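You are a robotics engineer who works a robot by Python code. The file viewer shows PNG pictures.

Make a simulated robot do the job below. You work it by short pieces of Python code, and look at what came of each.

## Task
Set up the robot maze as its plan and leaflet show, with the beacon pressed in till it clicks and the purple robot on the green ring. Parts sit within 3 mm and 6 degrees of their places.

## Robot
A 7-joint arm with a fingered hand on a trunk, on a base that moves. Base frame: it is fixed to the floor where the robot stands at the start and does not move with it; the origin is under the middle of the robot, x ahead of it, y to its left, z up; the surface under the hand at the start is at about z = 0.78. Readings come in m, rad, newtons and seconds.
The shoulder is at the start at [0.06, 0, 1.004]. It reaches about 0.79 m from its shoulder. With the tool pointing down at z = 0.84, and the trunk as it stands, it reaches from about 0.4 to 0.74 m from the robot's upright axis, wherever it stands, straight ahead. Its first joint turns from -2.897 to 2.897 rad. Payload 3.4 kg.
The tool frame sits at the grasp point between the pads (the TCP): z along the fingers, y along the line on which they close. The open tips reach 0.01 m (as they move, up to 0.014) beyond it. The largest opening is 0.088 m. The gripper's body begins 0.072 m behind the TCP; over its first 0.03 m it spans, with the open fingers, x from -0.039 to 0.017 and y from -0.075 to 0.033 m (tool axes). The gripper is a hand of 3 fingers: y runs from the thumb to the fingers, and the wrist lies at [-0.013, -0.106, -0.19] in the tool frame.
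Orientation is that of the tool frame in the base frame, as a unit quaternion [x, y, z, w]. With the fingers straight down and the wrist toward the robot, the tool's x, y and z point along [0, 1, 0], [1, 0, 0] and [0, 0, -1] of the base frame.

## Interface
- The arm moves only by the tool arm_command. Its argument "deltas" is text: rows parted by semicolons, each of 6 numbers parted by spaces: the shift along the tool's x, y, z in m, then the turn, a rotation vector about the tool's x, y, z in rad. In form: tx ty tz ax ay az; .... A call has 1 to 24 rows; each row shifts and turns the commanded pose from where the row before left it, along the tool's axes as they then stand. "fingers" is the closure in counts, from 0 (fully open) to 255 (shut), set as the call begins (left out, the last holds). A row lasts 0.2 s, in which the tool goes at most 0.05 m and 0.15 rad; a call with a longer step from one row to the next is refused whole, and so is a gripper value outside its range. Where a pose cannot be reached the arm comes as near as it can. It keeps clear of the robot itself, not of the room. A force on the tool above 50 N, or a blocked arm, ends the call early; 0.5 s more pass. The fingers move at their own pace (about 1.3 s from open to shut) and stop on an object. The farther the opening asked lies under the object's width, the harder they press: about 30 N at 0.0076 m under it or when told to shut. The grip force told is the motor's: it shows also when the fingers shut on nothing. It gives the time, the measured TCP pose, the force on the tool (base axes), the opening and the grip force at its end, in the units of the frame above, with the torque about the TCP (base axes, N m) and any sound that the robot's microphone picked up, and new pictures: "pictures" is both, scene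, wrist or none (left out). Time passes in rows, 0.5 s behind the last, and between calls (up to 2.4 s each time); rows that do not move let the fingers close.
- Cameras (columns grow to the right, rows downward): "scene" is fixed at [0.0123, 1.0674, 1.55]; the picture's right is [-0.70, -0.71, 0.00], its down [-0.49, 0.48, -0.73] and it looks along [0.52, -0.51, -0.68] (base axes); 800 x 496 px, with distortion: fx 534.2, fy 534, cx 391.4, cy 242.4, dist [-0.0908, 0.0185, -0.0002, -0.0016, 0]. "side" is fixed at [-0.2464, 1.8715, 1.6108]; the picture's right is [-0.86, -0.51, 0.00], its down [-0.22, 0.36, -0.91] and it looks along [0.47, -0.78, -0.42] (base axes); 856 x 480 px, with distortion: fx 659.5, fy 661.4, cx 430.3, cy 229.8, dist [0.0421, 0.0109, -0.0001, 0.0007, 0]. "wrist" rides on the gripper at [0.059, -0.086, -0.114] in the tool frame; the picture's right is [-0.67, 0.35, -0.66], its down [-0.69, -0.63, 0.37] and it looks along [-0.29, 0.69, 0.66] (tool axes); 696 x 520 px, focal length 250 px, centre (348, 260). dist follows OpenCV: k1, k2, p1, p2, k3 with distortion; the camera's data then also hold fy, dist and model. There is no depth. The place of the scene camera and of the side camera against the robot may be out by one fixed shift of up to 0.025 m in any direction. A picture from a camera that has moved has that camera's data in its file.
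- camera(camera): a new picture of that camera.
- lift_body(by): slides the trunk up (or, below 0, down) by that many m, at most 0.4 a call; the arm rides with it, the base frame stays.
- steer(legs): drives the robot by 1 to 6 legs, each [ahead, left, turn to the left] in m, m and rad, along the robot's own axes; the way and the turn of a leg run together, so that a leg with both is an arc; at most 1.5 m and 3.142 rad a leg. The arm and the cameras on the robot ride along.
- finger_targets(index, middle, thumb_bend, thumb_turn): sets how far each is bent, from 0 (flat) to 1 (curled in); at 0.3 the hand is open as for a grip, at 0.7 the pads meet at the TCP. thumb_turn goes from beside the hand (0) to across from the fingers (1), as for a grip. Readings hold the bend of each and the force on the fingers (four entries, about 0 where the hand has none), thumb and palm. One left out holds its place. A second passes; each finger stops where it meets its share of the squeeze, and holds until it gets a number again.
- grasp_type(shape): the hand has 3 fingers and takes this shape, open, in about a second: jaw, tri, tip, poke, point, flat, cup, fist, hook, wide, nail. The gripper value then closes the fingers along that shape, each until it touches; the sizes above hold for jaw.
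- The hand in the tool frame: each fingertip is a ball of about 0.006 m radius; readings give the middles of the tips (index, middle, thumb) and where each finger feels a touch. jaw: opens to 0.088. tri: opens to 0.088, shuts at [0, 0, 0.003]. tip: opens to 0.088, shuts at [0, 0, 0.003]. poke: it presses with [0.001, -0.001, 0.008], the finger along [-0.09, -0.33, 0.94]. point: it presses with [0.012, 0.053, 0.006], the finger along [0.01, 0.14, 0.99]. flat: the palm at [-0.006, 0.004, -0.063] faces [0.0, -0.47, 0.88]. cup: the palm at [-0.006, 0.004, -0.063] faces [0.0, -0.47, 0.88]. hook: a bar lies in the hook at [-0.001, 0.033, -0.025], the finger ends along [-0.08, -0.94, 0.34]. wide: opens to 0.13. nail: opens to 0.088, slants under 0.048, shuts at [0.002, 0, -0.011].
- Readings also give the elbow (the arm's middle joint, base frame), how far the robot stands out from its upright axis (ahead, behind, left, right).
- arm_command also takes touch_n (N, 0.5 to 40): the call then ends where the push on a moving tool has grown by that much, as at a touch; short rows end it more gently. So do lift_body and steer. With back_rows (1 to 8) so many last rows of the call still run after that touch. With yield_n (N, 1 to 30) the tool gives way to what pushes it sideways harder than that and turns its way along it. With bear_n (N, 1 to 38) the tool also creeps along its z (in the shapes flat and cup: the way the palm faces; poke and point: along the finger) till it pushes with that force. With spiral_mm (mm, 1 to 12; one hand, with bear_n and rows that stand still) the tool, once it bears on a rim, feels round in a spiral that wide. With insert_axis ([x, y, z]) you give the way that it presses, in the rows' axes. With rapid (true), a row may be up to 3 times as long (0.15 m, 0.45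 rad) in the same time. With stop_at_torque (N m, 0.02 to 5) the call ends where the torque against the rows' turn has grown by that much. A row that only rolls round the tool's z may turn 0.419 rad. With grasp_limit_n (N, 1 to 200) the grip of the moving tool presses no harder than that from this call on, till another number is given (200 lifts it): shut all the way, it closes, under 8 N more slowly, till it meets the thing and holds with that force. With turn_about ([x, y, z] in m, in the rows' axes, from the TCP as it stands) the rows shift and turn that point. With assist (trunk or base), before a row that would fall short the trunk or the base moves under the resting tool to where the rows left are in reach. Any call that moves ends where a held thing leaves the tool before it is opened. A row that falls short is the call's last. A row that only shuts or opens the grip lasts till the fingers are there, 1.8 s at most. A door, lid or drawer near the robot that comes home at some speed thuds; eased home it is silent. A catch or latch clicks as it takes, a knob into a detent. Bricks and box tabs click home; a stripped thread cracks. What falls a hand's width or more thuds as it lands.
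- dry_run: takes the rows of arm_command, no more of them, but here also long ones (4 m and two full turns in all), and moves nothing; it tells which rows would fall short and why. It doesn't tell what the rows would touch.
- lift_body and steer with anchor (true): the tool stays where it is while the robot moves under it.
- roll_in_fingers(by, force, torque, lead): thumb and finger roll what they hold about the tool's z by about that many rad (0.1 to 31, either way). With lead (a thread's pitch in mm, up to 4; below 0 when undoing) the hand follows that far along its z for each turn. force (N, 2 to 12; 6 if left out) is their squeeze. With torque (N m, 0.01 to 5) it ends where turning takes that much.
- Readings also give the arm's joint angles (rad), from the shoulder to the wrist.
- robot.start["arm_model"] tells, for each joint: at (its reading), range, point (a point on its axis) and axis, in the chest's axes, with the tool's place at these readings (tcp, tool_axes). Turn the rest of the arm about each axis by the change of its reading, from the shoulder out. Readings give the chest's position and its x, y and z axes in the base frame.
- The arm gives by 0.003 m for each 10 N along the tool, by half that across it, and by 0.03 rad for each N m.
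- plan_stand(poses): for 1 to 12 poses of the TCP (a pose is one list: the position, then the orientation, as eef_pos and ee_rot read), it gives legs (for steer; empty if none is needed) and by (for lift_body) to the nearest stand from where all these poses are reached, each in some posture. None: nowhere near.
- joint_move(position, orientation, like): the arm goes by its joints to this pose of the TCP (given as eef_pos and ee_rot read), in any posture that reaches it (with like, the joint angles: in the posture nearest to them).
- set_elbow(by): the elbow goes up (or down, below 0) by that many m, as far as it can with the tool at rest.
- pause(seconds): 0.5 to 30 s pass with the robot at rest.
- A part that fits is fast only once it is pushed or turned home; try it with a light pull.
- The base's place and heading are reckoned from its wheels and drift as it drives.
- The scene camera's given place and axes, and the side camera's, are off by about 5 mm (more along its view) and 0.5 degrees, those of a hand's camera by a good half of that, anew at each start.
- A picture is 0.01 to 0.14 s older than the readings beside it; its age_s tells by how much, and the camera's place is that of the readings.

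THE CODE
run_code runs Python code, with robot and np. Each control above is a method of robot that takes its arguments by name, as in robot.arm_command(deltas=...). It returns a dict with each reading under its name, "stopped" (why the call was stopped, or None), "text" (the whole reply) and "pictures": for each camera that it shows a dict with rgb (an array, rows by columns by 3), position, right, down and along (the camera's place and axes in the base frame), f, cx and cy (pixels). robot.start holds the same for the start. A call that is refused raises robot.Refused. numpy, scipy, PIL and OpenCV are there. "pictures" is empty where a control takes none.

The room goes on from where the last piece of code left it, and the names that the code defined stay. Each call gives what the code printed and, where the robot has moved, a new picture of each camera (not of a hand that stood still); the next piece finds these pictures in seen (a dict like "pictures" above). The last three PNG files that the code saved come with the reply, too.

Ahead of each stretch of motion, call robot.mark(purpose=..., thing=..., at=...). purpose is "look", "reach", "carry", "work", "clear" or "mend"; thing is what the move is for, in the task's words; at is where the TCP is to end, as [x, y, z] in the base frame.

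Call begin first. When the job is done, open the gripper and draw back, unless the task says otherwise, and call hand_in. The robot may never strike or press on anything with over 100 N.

Request:
begin()

```text
The code runs in /workdir/runs/start0.
t: 0.0
eef_pos: [0.5023, -0.077, 1.0313]
ee_rot: [0.707, 0.707, 0.001, 0.0]
wrist_force: [-0.7, -0.5, 0.4]
moment: [0.0, 0.01, -0.02]
width: 0.0875
finger_force: 0.1
shape: jaw
bend: [0.3, 0.3, 0.3, 0.97]
finger forces: [0.1, 0.0, 0.0, 0.0, 0.0, 0.1]
fingertips: [[0.0047, 0.0492, 0.0018], [-0.0088, 0.0501, 0.0032], [0.0002, -0.0507, 0.0009]]
joint angles: [-0.396, 0.026, -0.668, 1.796, 0.271, 0.714, -0.415]
elbow: [0.0987, -0.0069, 1.2621]
trunk travel left (down, up): [-0.477, 0.113]
robot x, y, heading: [-0.0014, -0.0005, -0.002]
stands out: [0.567, 0.245, 0.268, 0.236]
chest position: [-0.0001, 0.0005, 1.0042]
chest axes: [[1.0, 0.0, 0.0004], [0.0, 1.0, -0.0004], [-0.0004, 0.0004, 1.0]]
at 0 s; pictures: scene, wrist, side
```

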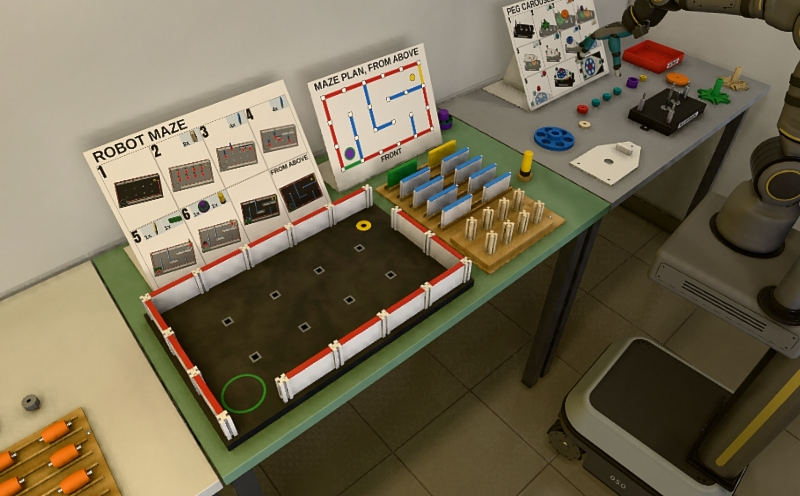

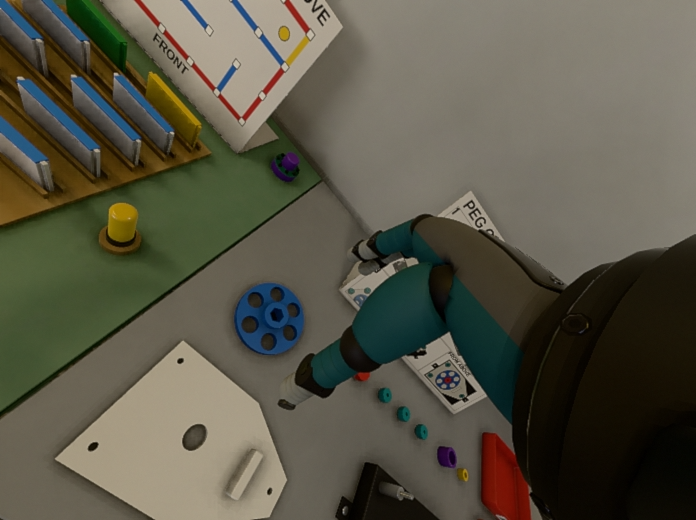

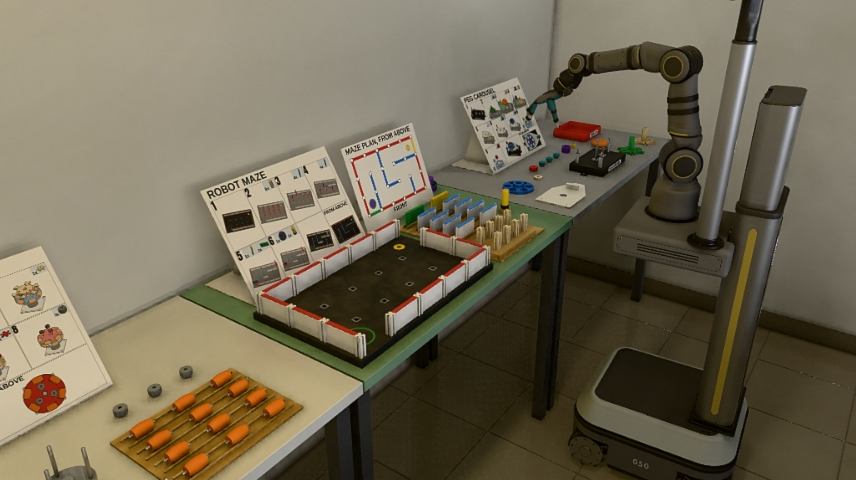

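```python
import cv2, os
from PIL import Image
print(os.getcwd())
S=robot.start
print(S.keys())
for k,v in S['pictures'].items():
    print(k,{a:(b if a!='rgb' else b.shape) for a,b in v.items()})
print(S['arm_model'])
def crop(img,box,s,name):
    x0,y0,x1,y1=box
    c=cv2.resize(img[y0:y1,x0:x1],None,fx=s,fy=s,interpolation=cv2.INTER_CUBIC)
    Image.fromarray(c).save(name)
sc=S['pictures']['scene']['rgb']
crop(sc,(80,70,340,290),5,'a.png')
crop(sc,(295,35,465,200),7,'b.png')
crop(sc,(360,120,580,290),6,'c.png')
```

```text
/workdir/runs/start0
dict_keys(['stopped', 'text', 't', 'eef_pos', 'ee_rot', 'wrist_force', 'moment', 'width', 'finger_force', 'shape', 'bend', 'finger forces', 'fingertips', 'joint angles', 'elbow', 'trunk travel left (down, up)', 'robot x, y, heading', 'stands out', 'chest position', 'chest axes', 'pictures', 'arm_model'])
scene {'position': array([0.0123, 1.0674, 1.55  ]), 'right': array([-0.7012, -0.7129,  0.    ]), 'down': array([-0.4875,  0.4795, -0.7296]), 'along': array([ 0.5202, -0.5116, -0.6838]), 'f': 534.2, 'cx': 391.4, 'cy': 242.4, 'fy': 534.0, 'dist': array([-0.0908,  0.0185, -0.0002, -0.0016,  0.    ]), 'model': 'radial', 'age_s': 0.102, 'rgb': (496, 800, 3)}
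wrist {'position': array([ 0.4162, -0.0196,  1.1455]), 'right': array([ 0.3482, -0.6698,  0.6559]), 'down': array([-0.629 , -0.6857, -0.3663]), 'along': array([ 0.6951, -0.2851, -0.66  ]), 'f': 249.5, 'cx': 348.0, 'cy': 260.0, 'age_s': 0.031, 'rgb': (520, 696, 3)}
side {'position': array([-0.2464,  1.8715,  1.6108]), 'right': array([-0.8576, -0.5143,  0.    ]), 'down': array([-0.2165,  0.361 , -0.9071]), 'along': array([ 0.4665, -0.7779, -0.421 ]), 'f': 659.5, 'cx': 430.3, 'cy': 229.8, 'fy': 661.4, 'dist': array([ 0.0421,  0.0109, -0.0001,  0.0007,  0.    ]), 'model': 'radial', 'age_s': 0.077, 'rgb': (480, 856, 3)}
{'at': [-0.39584, 0.02653, -0.66759, 1.79559, 0.26983, 0.71367, -0.41521], 'range': [[-2.86234, 2.86234], [-1.46608, 2.05949], [-2.56563, 2.56563], [0.03491, 2.56563], [-2.86234, 2.86234], [-2.00713, 2.00713], [-3.00197, 3.00197]], 'point': [[0.0603, -0.0004, -0.1532], [0.0604, -0.0004, 0.0003], [0.0623, 0.0003, 0.0784], [0.0998, -0.0071, 0.2599], [0.2008, -0.0351, 0.2689], [0.3979, -0.0908, 0.2174], [0.44, -0.0908, 0.1615]], 'axis': [[-0.0004, 0.0004, -1.0], [-0.3856, 0.9226, 0.0006], [0.0248, 0.0098, 0.9996], [0.2682, 0.9632, -0.0161], [0.9333, -0.2639, -0.2436], [0.3222, 0.915, 0.243], [0.6016, 0.0003, -0.7988]], 'slides': [False, False, False, False, False, False, False], 'tcp': [0.5038, -0.078, 0.0276], 'tool_axes': [[0.0, 1.0, 0.0004], [1.0, 0.0, -0.0003], [-0.0003, 0.0004, -1.0]]}
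at 0 s; pictures: a.png, b.png, c.png
```

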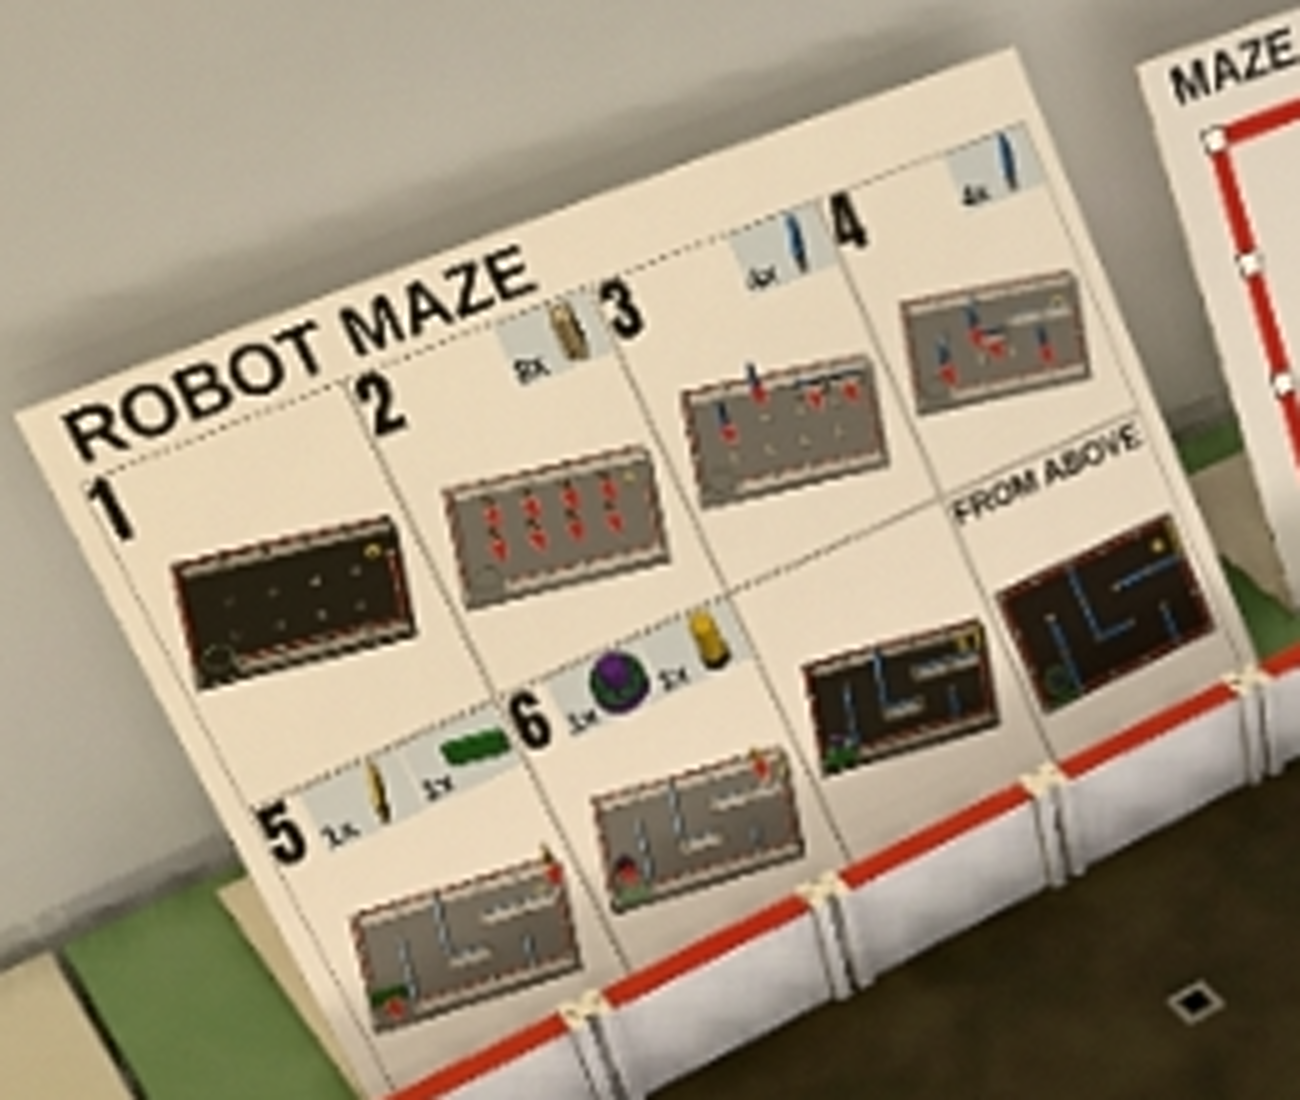

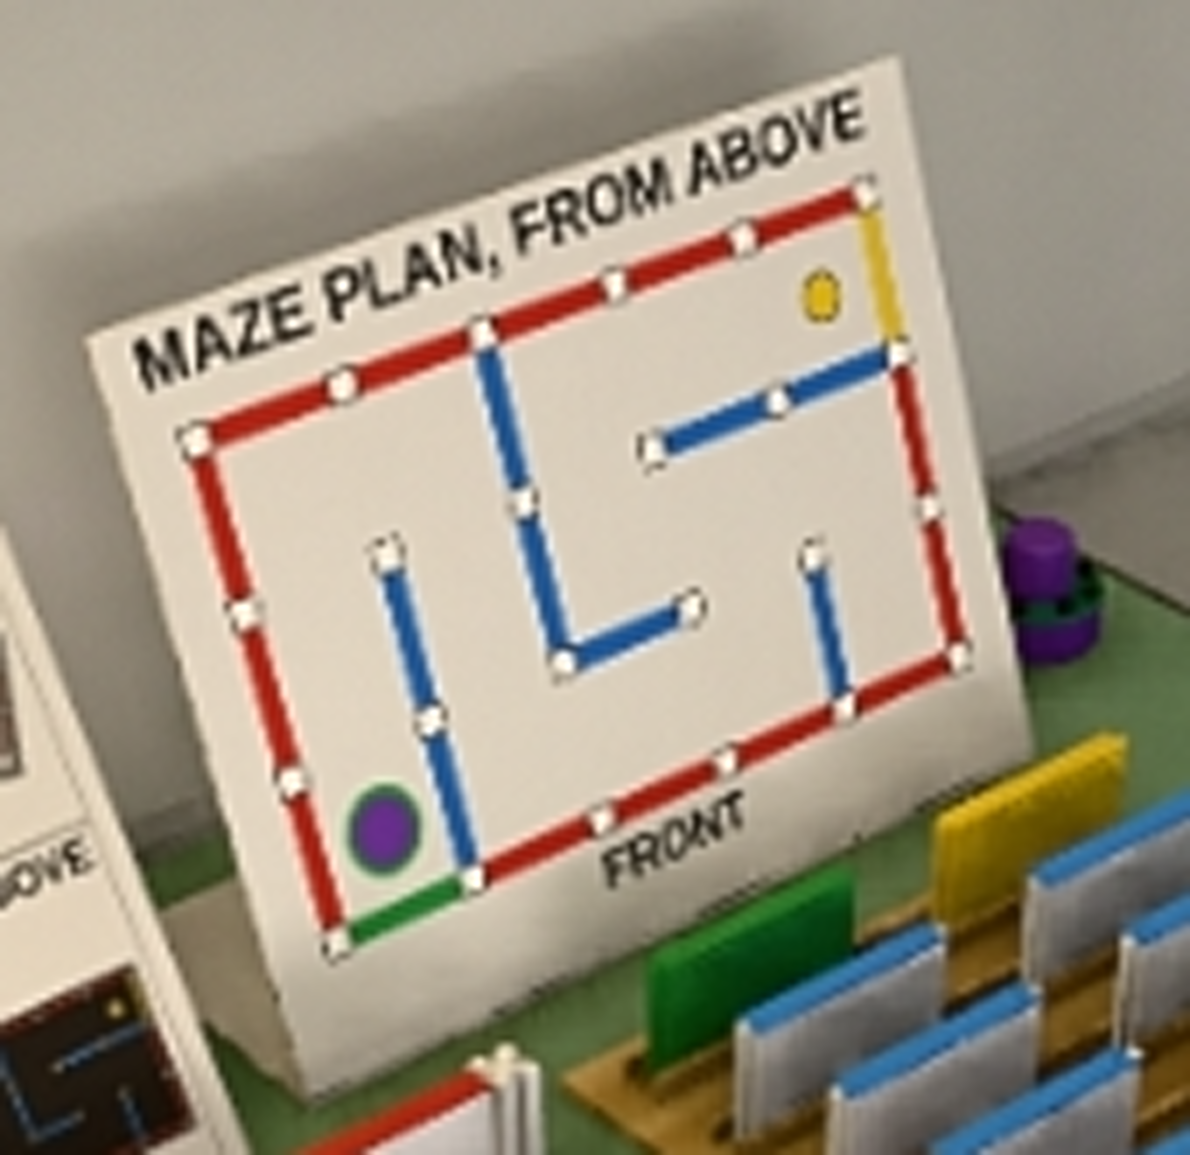

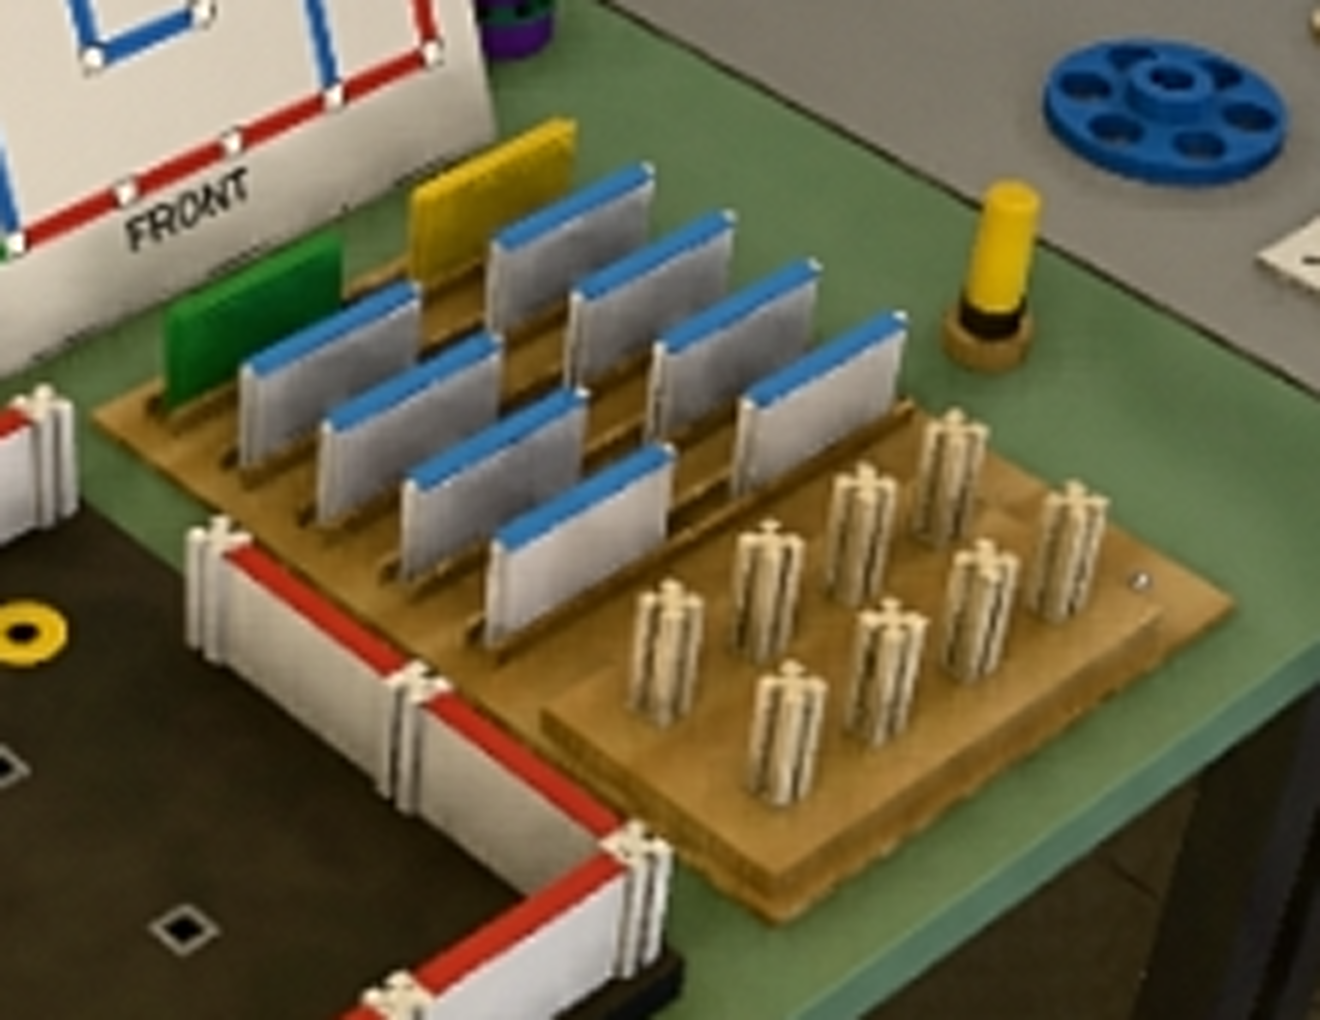

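```python
def grab(cam,n=6):
    ims=[]
    for i in range(n):
        r=robot.camera(camera=cam)
        p=r['pictures'][cam]
        ims.append(p['rgb'].astype(np.float32))
    p=dict(p); p['rgb']=np.clip(np.mean(ims,0)+.5,0,255).astype(np.uint8); p['fl']=np.mean(ims,0)
    return p,r
SC0,r=grab('scene',10); SD0,r=grab('side',10); W0,r=grab('wrist',6)
print(r['text'])
def crop(img,box,s,name,gamma=1.0):
    x0,y0,x1,y1=box
    c=cv2.resize(img[y0:y1,x0:x1],None,fx=s,fy=s,interpolation=cv2.INTER_CUBIC)
    if gamma!=1: c=(255*(c/255.)**gamma).astype(np.uint8)
    Image.fromarray(c).save(name)
crop(SC0['rgb'],(130,170,490,460),4,'a.png',0.7)
crop(SD0['rgb'],(240,170,560,380),4,'b.png',0.7)
crop(W0['rgb'],(0,0,350,270),4,'c.png',0.8)
```

```text
taken
at 0 s; pictures: a.png, b.png, c.png
```

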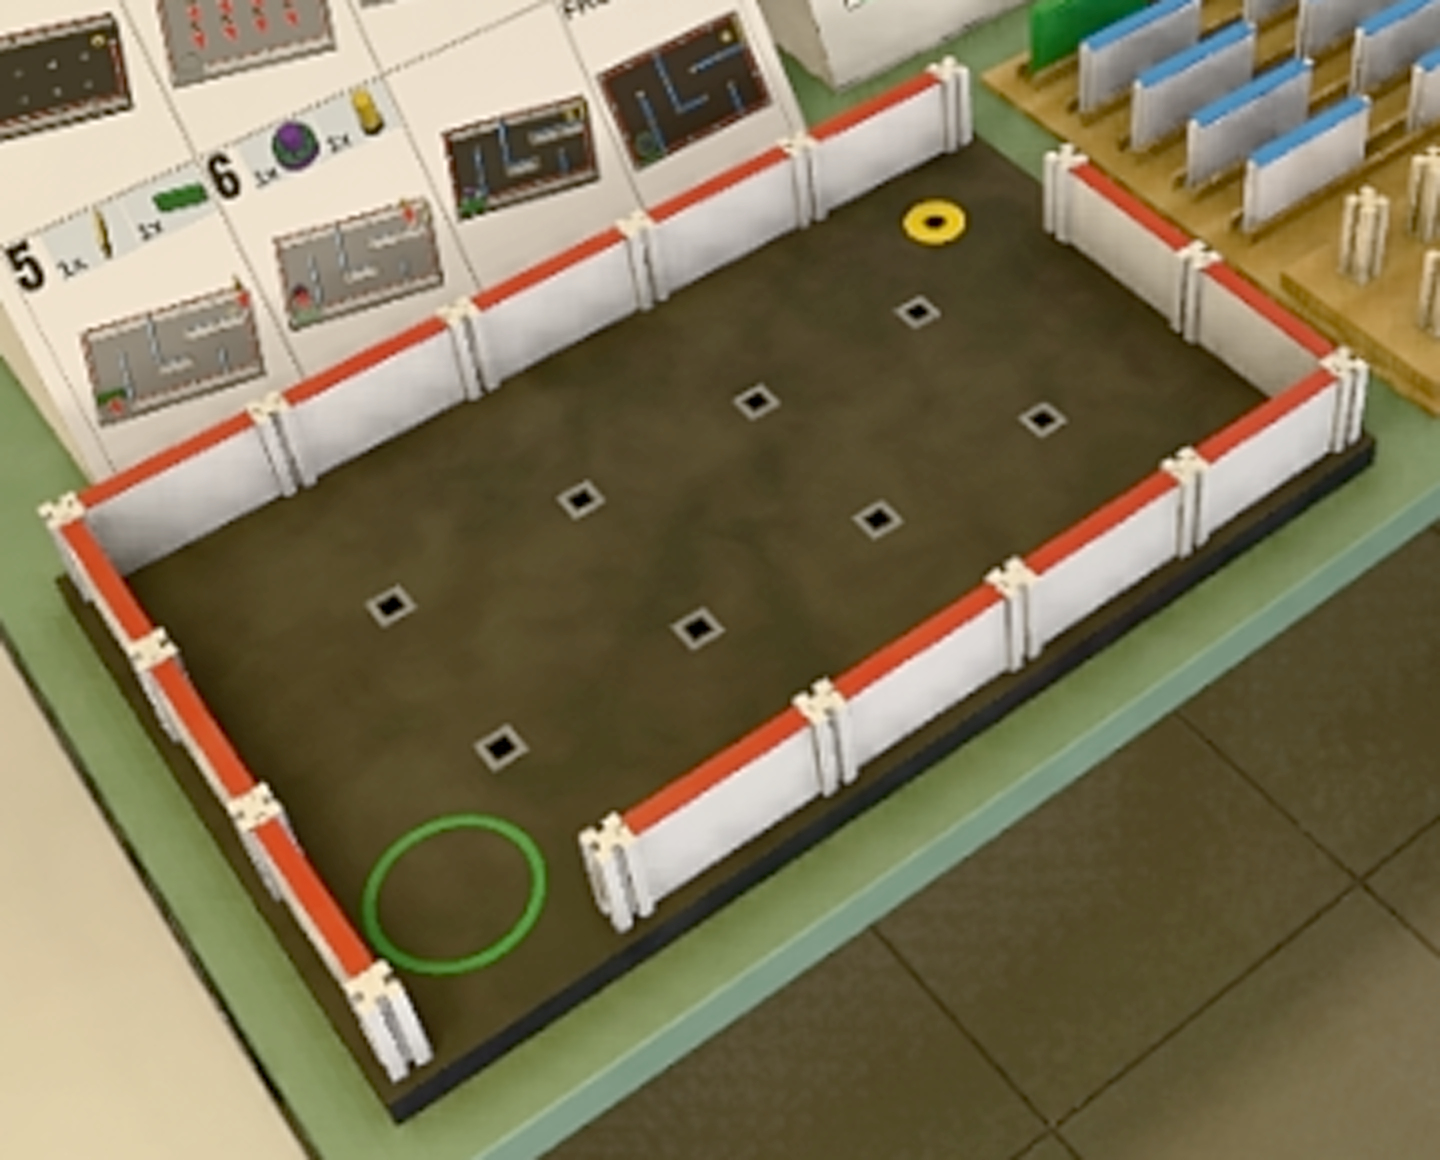

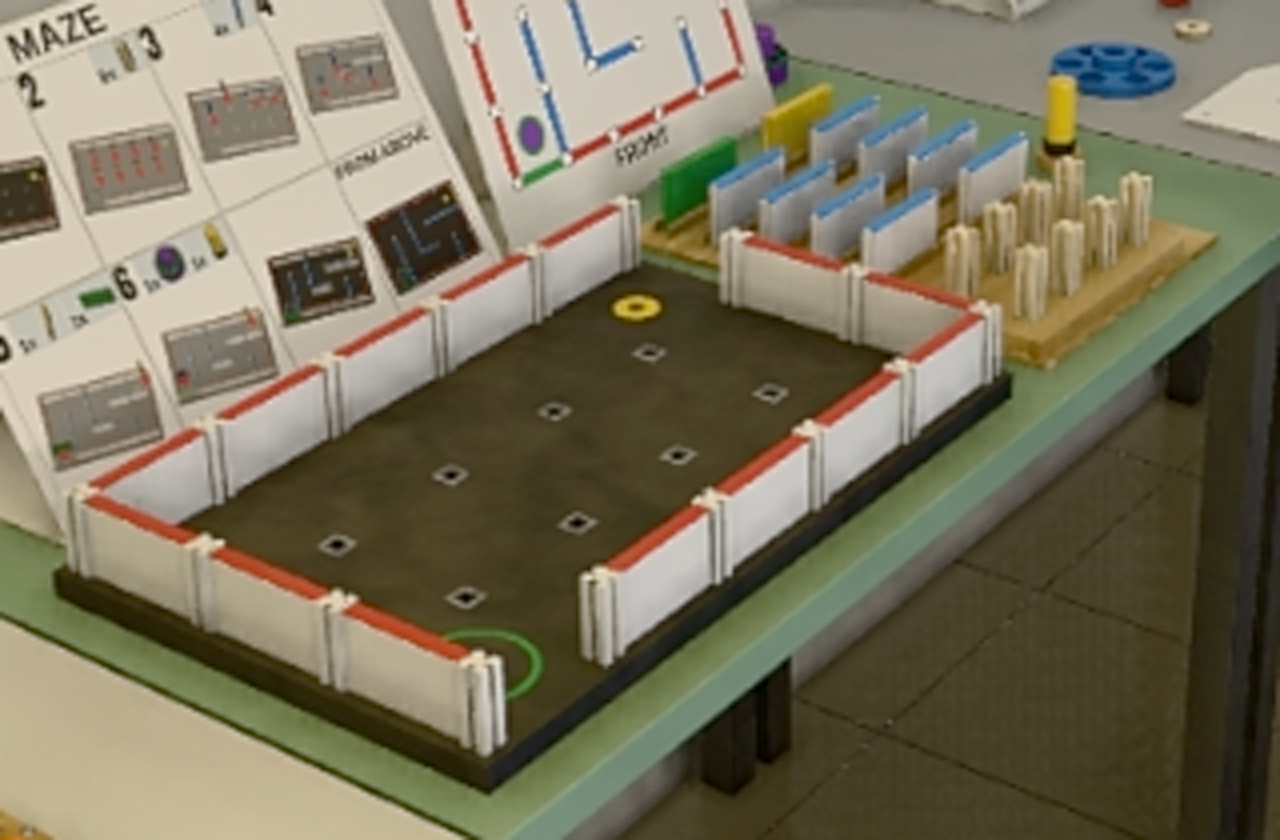

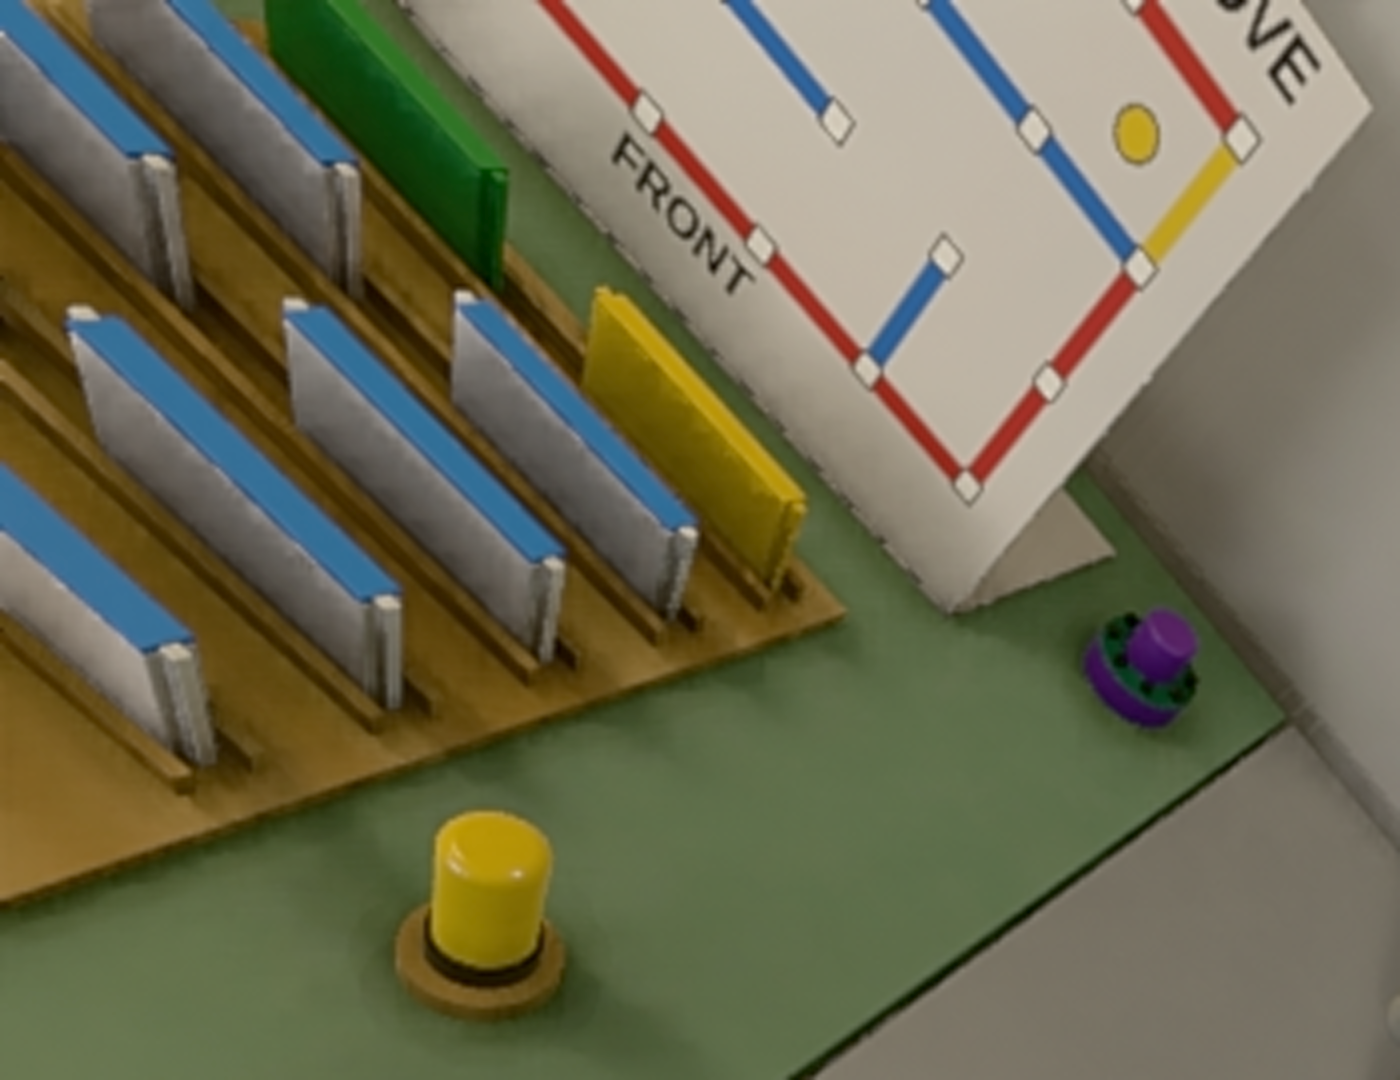

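```python
from scipy.spatial.transform import Rotation as Rot
from scipy.optimize import least_squares
np.set_printoptions(precision=4,suppress=True,linewidth=150)
class Cam:
    def __init__(s,p):
        s.pos=np.array(p['position'],float)
        R=np.array([p['right'],p['down'],p['along']],float)
        u,_,vt=np.linalg.svd(R); s.R=u@vt
        s.fx=p['f']; s.fy=p.get('fy',p['f']); s.cx=p['cx']; s.cy=p['cy']
        s.dist=np.array(p.get('dist',np.zeros(5)),float)
        s.img=p.get('rgb')
    def K(s): return np.array([[s.fx,0,s.cx],[0,s.fy,s.cy],[0,0,1]])
    def proj(s,P):
        P=np.asarray(P,float); one=P.ndim==1
        q=(P.reshape(-1,3)-s.pos)@s.R.T
        x=q[:,0]/q[:,2]; y=q[:,1]/q[:,2]; k1,k2,p1,p2,k3=s.dist
        r2=x*x+y*y; d=1+k1*r2+k2*r2**2+k3*r2**3
        xd=x*d+2*p1*x*y+p2*(r2+2*x*x); yd=y*d+p1*(r2+2*y*y)+2*p2*x*y
        o=np.stack([s.fx*xd+s.cx,s.fy*yd+s.cy],1)
        return o[0] if one else o
    def ray(s,uv):
        n=cv2.undistortPointsIter(np.array(uv,float).reshape(-1,1,2),s.K(),s.dist,None,None,(3,50,1e-10)).reshape(-1,2)
        d=np.c_[n,np.ones(len(n))]@s.R
        d/=np.linalg.norm(d,axis=1,keepdims=True)
        return d[0] if np.ndim(uv)==1 else d
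    def onz(s,uv,z):
        d=s.ray(uv)
        return s.pos+d*((z-s.pos[2])/d[...,2:3])
def tri(obs):
    A=np.zeros((3,3));b=np.zeros(3)
    for c,uv in obs:
        d=c.ray(uv); M=np.eye(3)-np.outer(d,d); A+=M; b+=M@c.pos
    P=np.linalg.solve(A,b)
    return P,[np.round(c.proj(P)-uv,1) for c,uv in obs]
cs=Cam(SC0); cd=Cam(SD0); cw0=Cam(W0)
def cp(x,y,box,s): return np.array([box[0]+(x+.5)/s-.5,box[1]+(y+.5)/s-.5])
hs=[(391,606),(581,498),(757,401),(917,312),(501,748),(698,628),(877,519),(1042,419),(934,221)]
hd=[(337,544),(450,475),(554,411),(649,353),(465,597),(577,522),(678,455),(770,393),(636,307)]
HS=[cp(*a,(130,170),4) for a in hs]; HD=[cp(*a,(240,170),4) for a in hd]
for a,b in zip(HS,HD):
    print(tri([(cs,a),(cd,b)]), cs.onz(a,0.795))
print('beacon top',tri([(cs,cp(1012,195,(360,120),6)),(cd,cp(1061,79,(240,170),4)),(cw0,cp(492,845,(0,0),4))]))
print('robot top',tri([(cs,cp(1042,535,(295,35),7)),(cw0,cp(1168,632,(0,0),4))]))
for nm,a in dict(t1=(1320,640),t2=(790,1020)).items(): print(nm,cs.onz(cp(*a,(360,120),6),0.78))
for nm,a in dict(t1=(228,476),t2=(610,205),t3=(92,260)).items(): print(nm,cs.onz(np.array(a,float),0.78))
```

```text
(array([0.6487, 0.859 , 0.7965]), [array([-1.3, -1.3]), array([1.1, 0.9])]) [0.6458 0.8584 0.795 ]
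(array([0.6425, 0.7586, 0.7952]), [array([-1.2, -1.1]), array([1. , 0.8])]) [0.6388 0.7585 0.795 ]
(array([0.6337, 0.6595, 0.7958]), [array([-1.3, -1.2]), array([1.1, 0.8])]) [0.6302 0.6592 0.795 ]
(array([0.6247, 0.5618, 0.7969]), [array([-1.2, -1.1]), array([1. , 0.7])]) [0.6221 0.5609 0.795 ]
(array([0.5492, 0.8671, 0.7973]), [array([-1.5, -1.3]), array([1.2, 0.8])]) [0.5468 0.8661 0.795 ]
(array([0.5411, 0.7676, 0.7978]), [array([-1.4, -1.2]), array([1.1, 0.7])]) [0.5393 0.7663 0.795 ]
(array([0.5332, 0.6689, 0.7978]), [array([-1.3, -1. ]), array([1. , 0.6])]) [0.5316 0.6674 0.795 ]
(array([0.5252, 0.57  , 0.7981]), [array([-1.3, -1. ]), array([1.1, 0.6])]) [0.5236 0.568  0.795 ]
(array([0.6711, 0.5077, 0.7964]), [array([-1.1, -1. ]), array([0.9, 0.7])]) [0.6683 0.5072 0.795 ]
beacon top (array([0.5429, 0.0942, 0.8518]), [array([-0.8, -0.9]), array([1.1, 0.8]), array([ 0.6, -1. ])])
robot top (array([0.8422, 0.0527, 0.8226]), [array([-0.2, -0.6]), array([-0.7,  0.6])])
t1 [0.3438 0.1586 0.78  ]
t2 [0.3674 0.4472 0.78  ]
t1 [0.4091 1.0116 0.78  ]
t2 [0.3326 0.0404 0.78  ]
t3 [0.9978 0.9746 0.78  ]
at 0 s; pictures: none, as the robot has not moved
```

```python
crop(SC0['rgb'],(560,0,720,110),8,'a.png',0.7)
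crop(SD0['rgb'],(500,20,700,160),7,'b.png',0.7)
crop(SD0['rgb'],(390,170,560,280),8,'c.png',0.8)
```

```text
at 0 s; pictures: a.png, b.png, c.png
```

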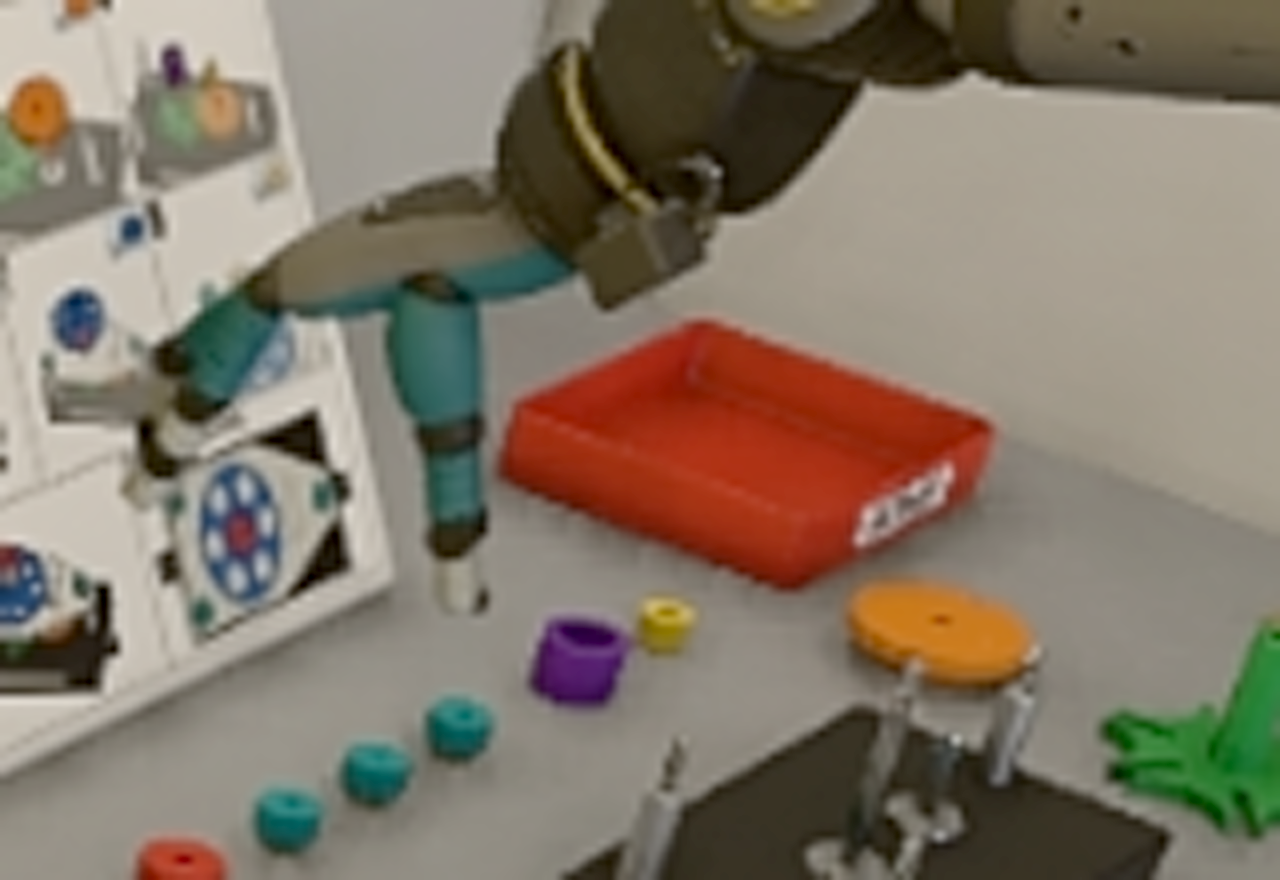

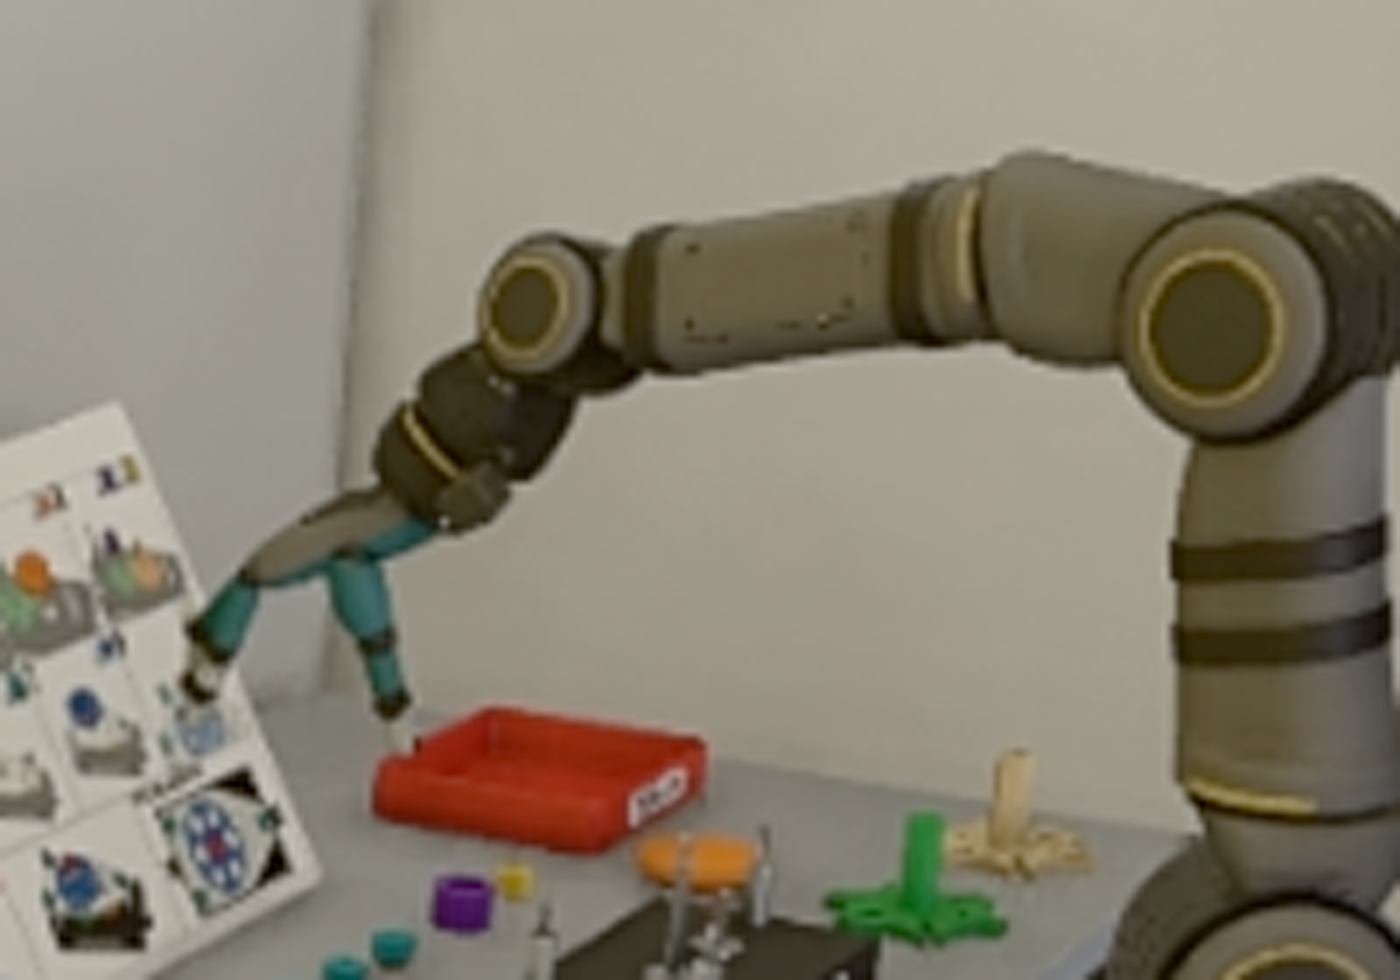

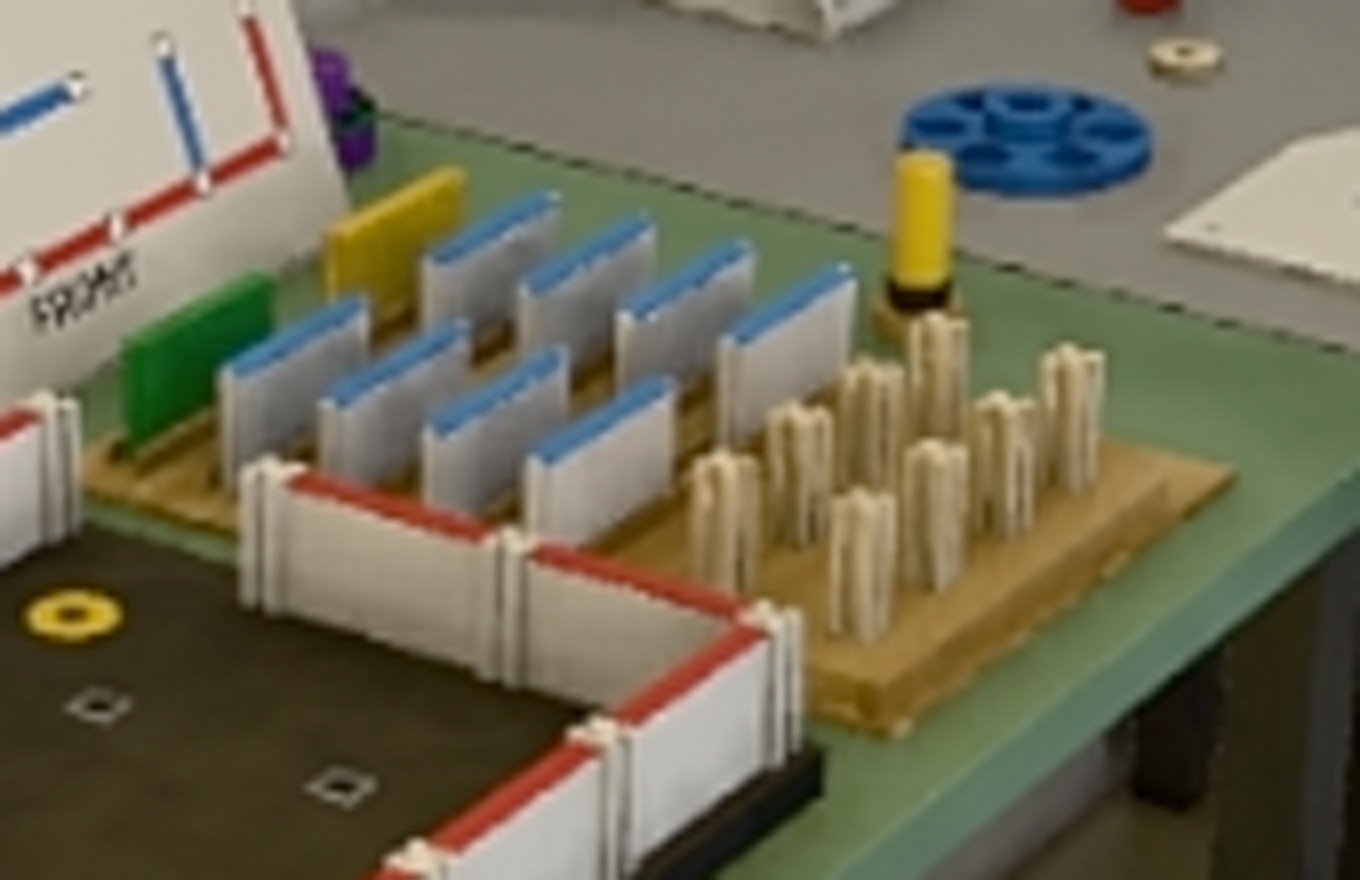

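```python
def rect(img,pts,W,H,name,gamma=1):
    M=cv2.getPerspectiveTransform(np.float32(pts),np.float32([[0,0],[W,0],[W,H],[0,H]]))
    o=cv2.warpPerspective(img,M,(W,H),flags=cv2.INTER_LANCZOS4)
    Image.fromarray(o).save(name)
crop(SC0['rgb'],(200,90,305,185),12,'a.png')
crop(SC0['rgb'],(130,185,260,285),11,'b.png')
crop(W0['rgb'],(240,180,560,460),4,'c.png',0.7)
```

```text
at 0 s; pictures: a.png, b.png, c.png
```

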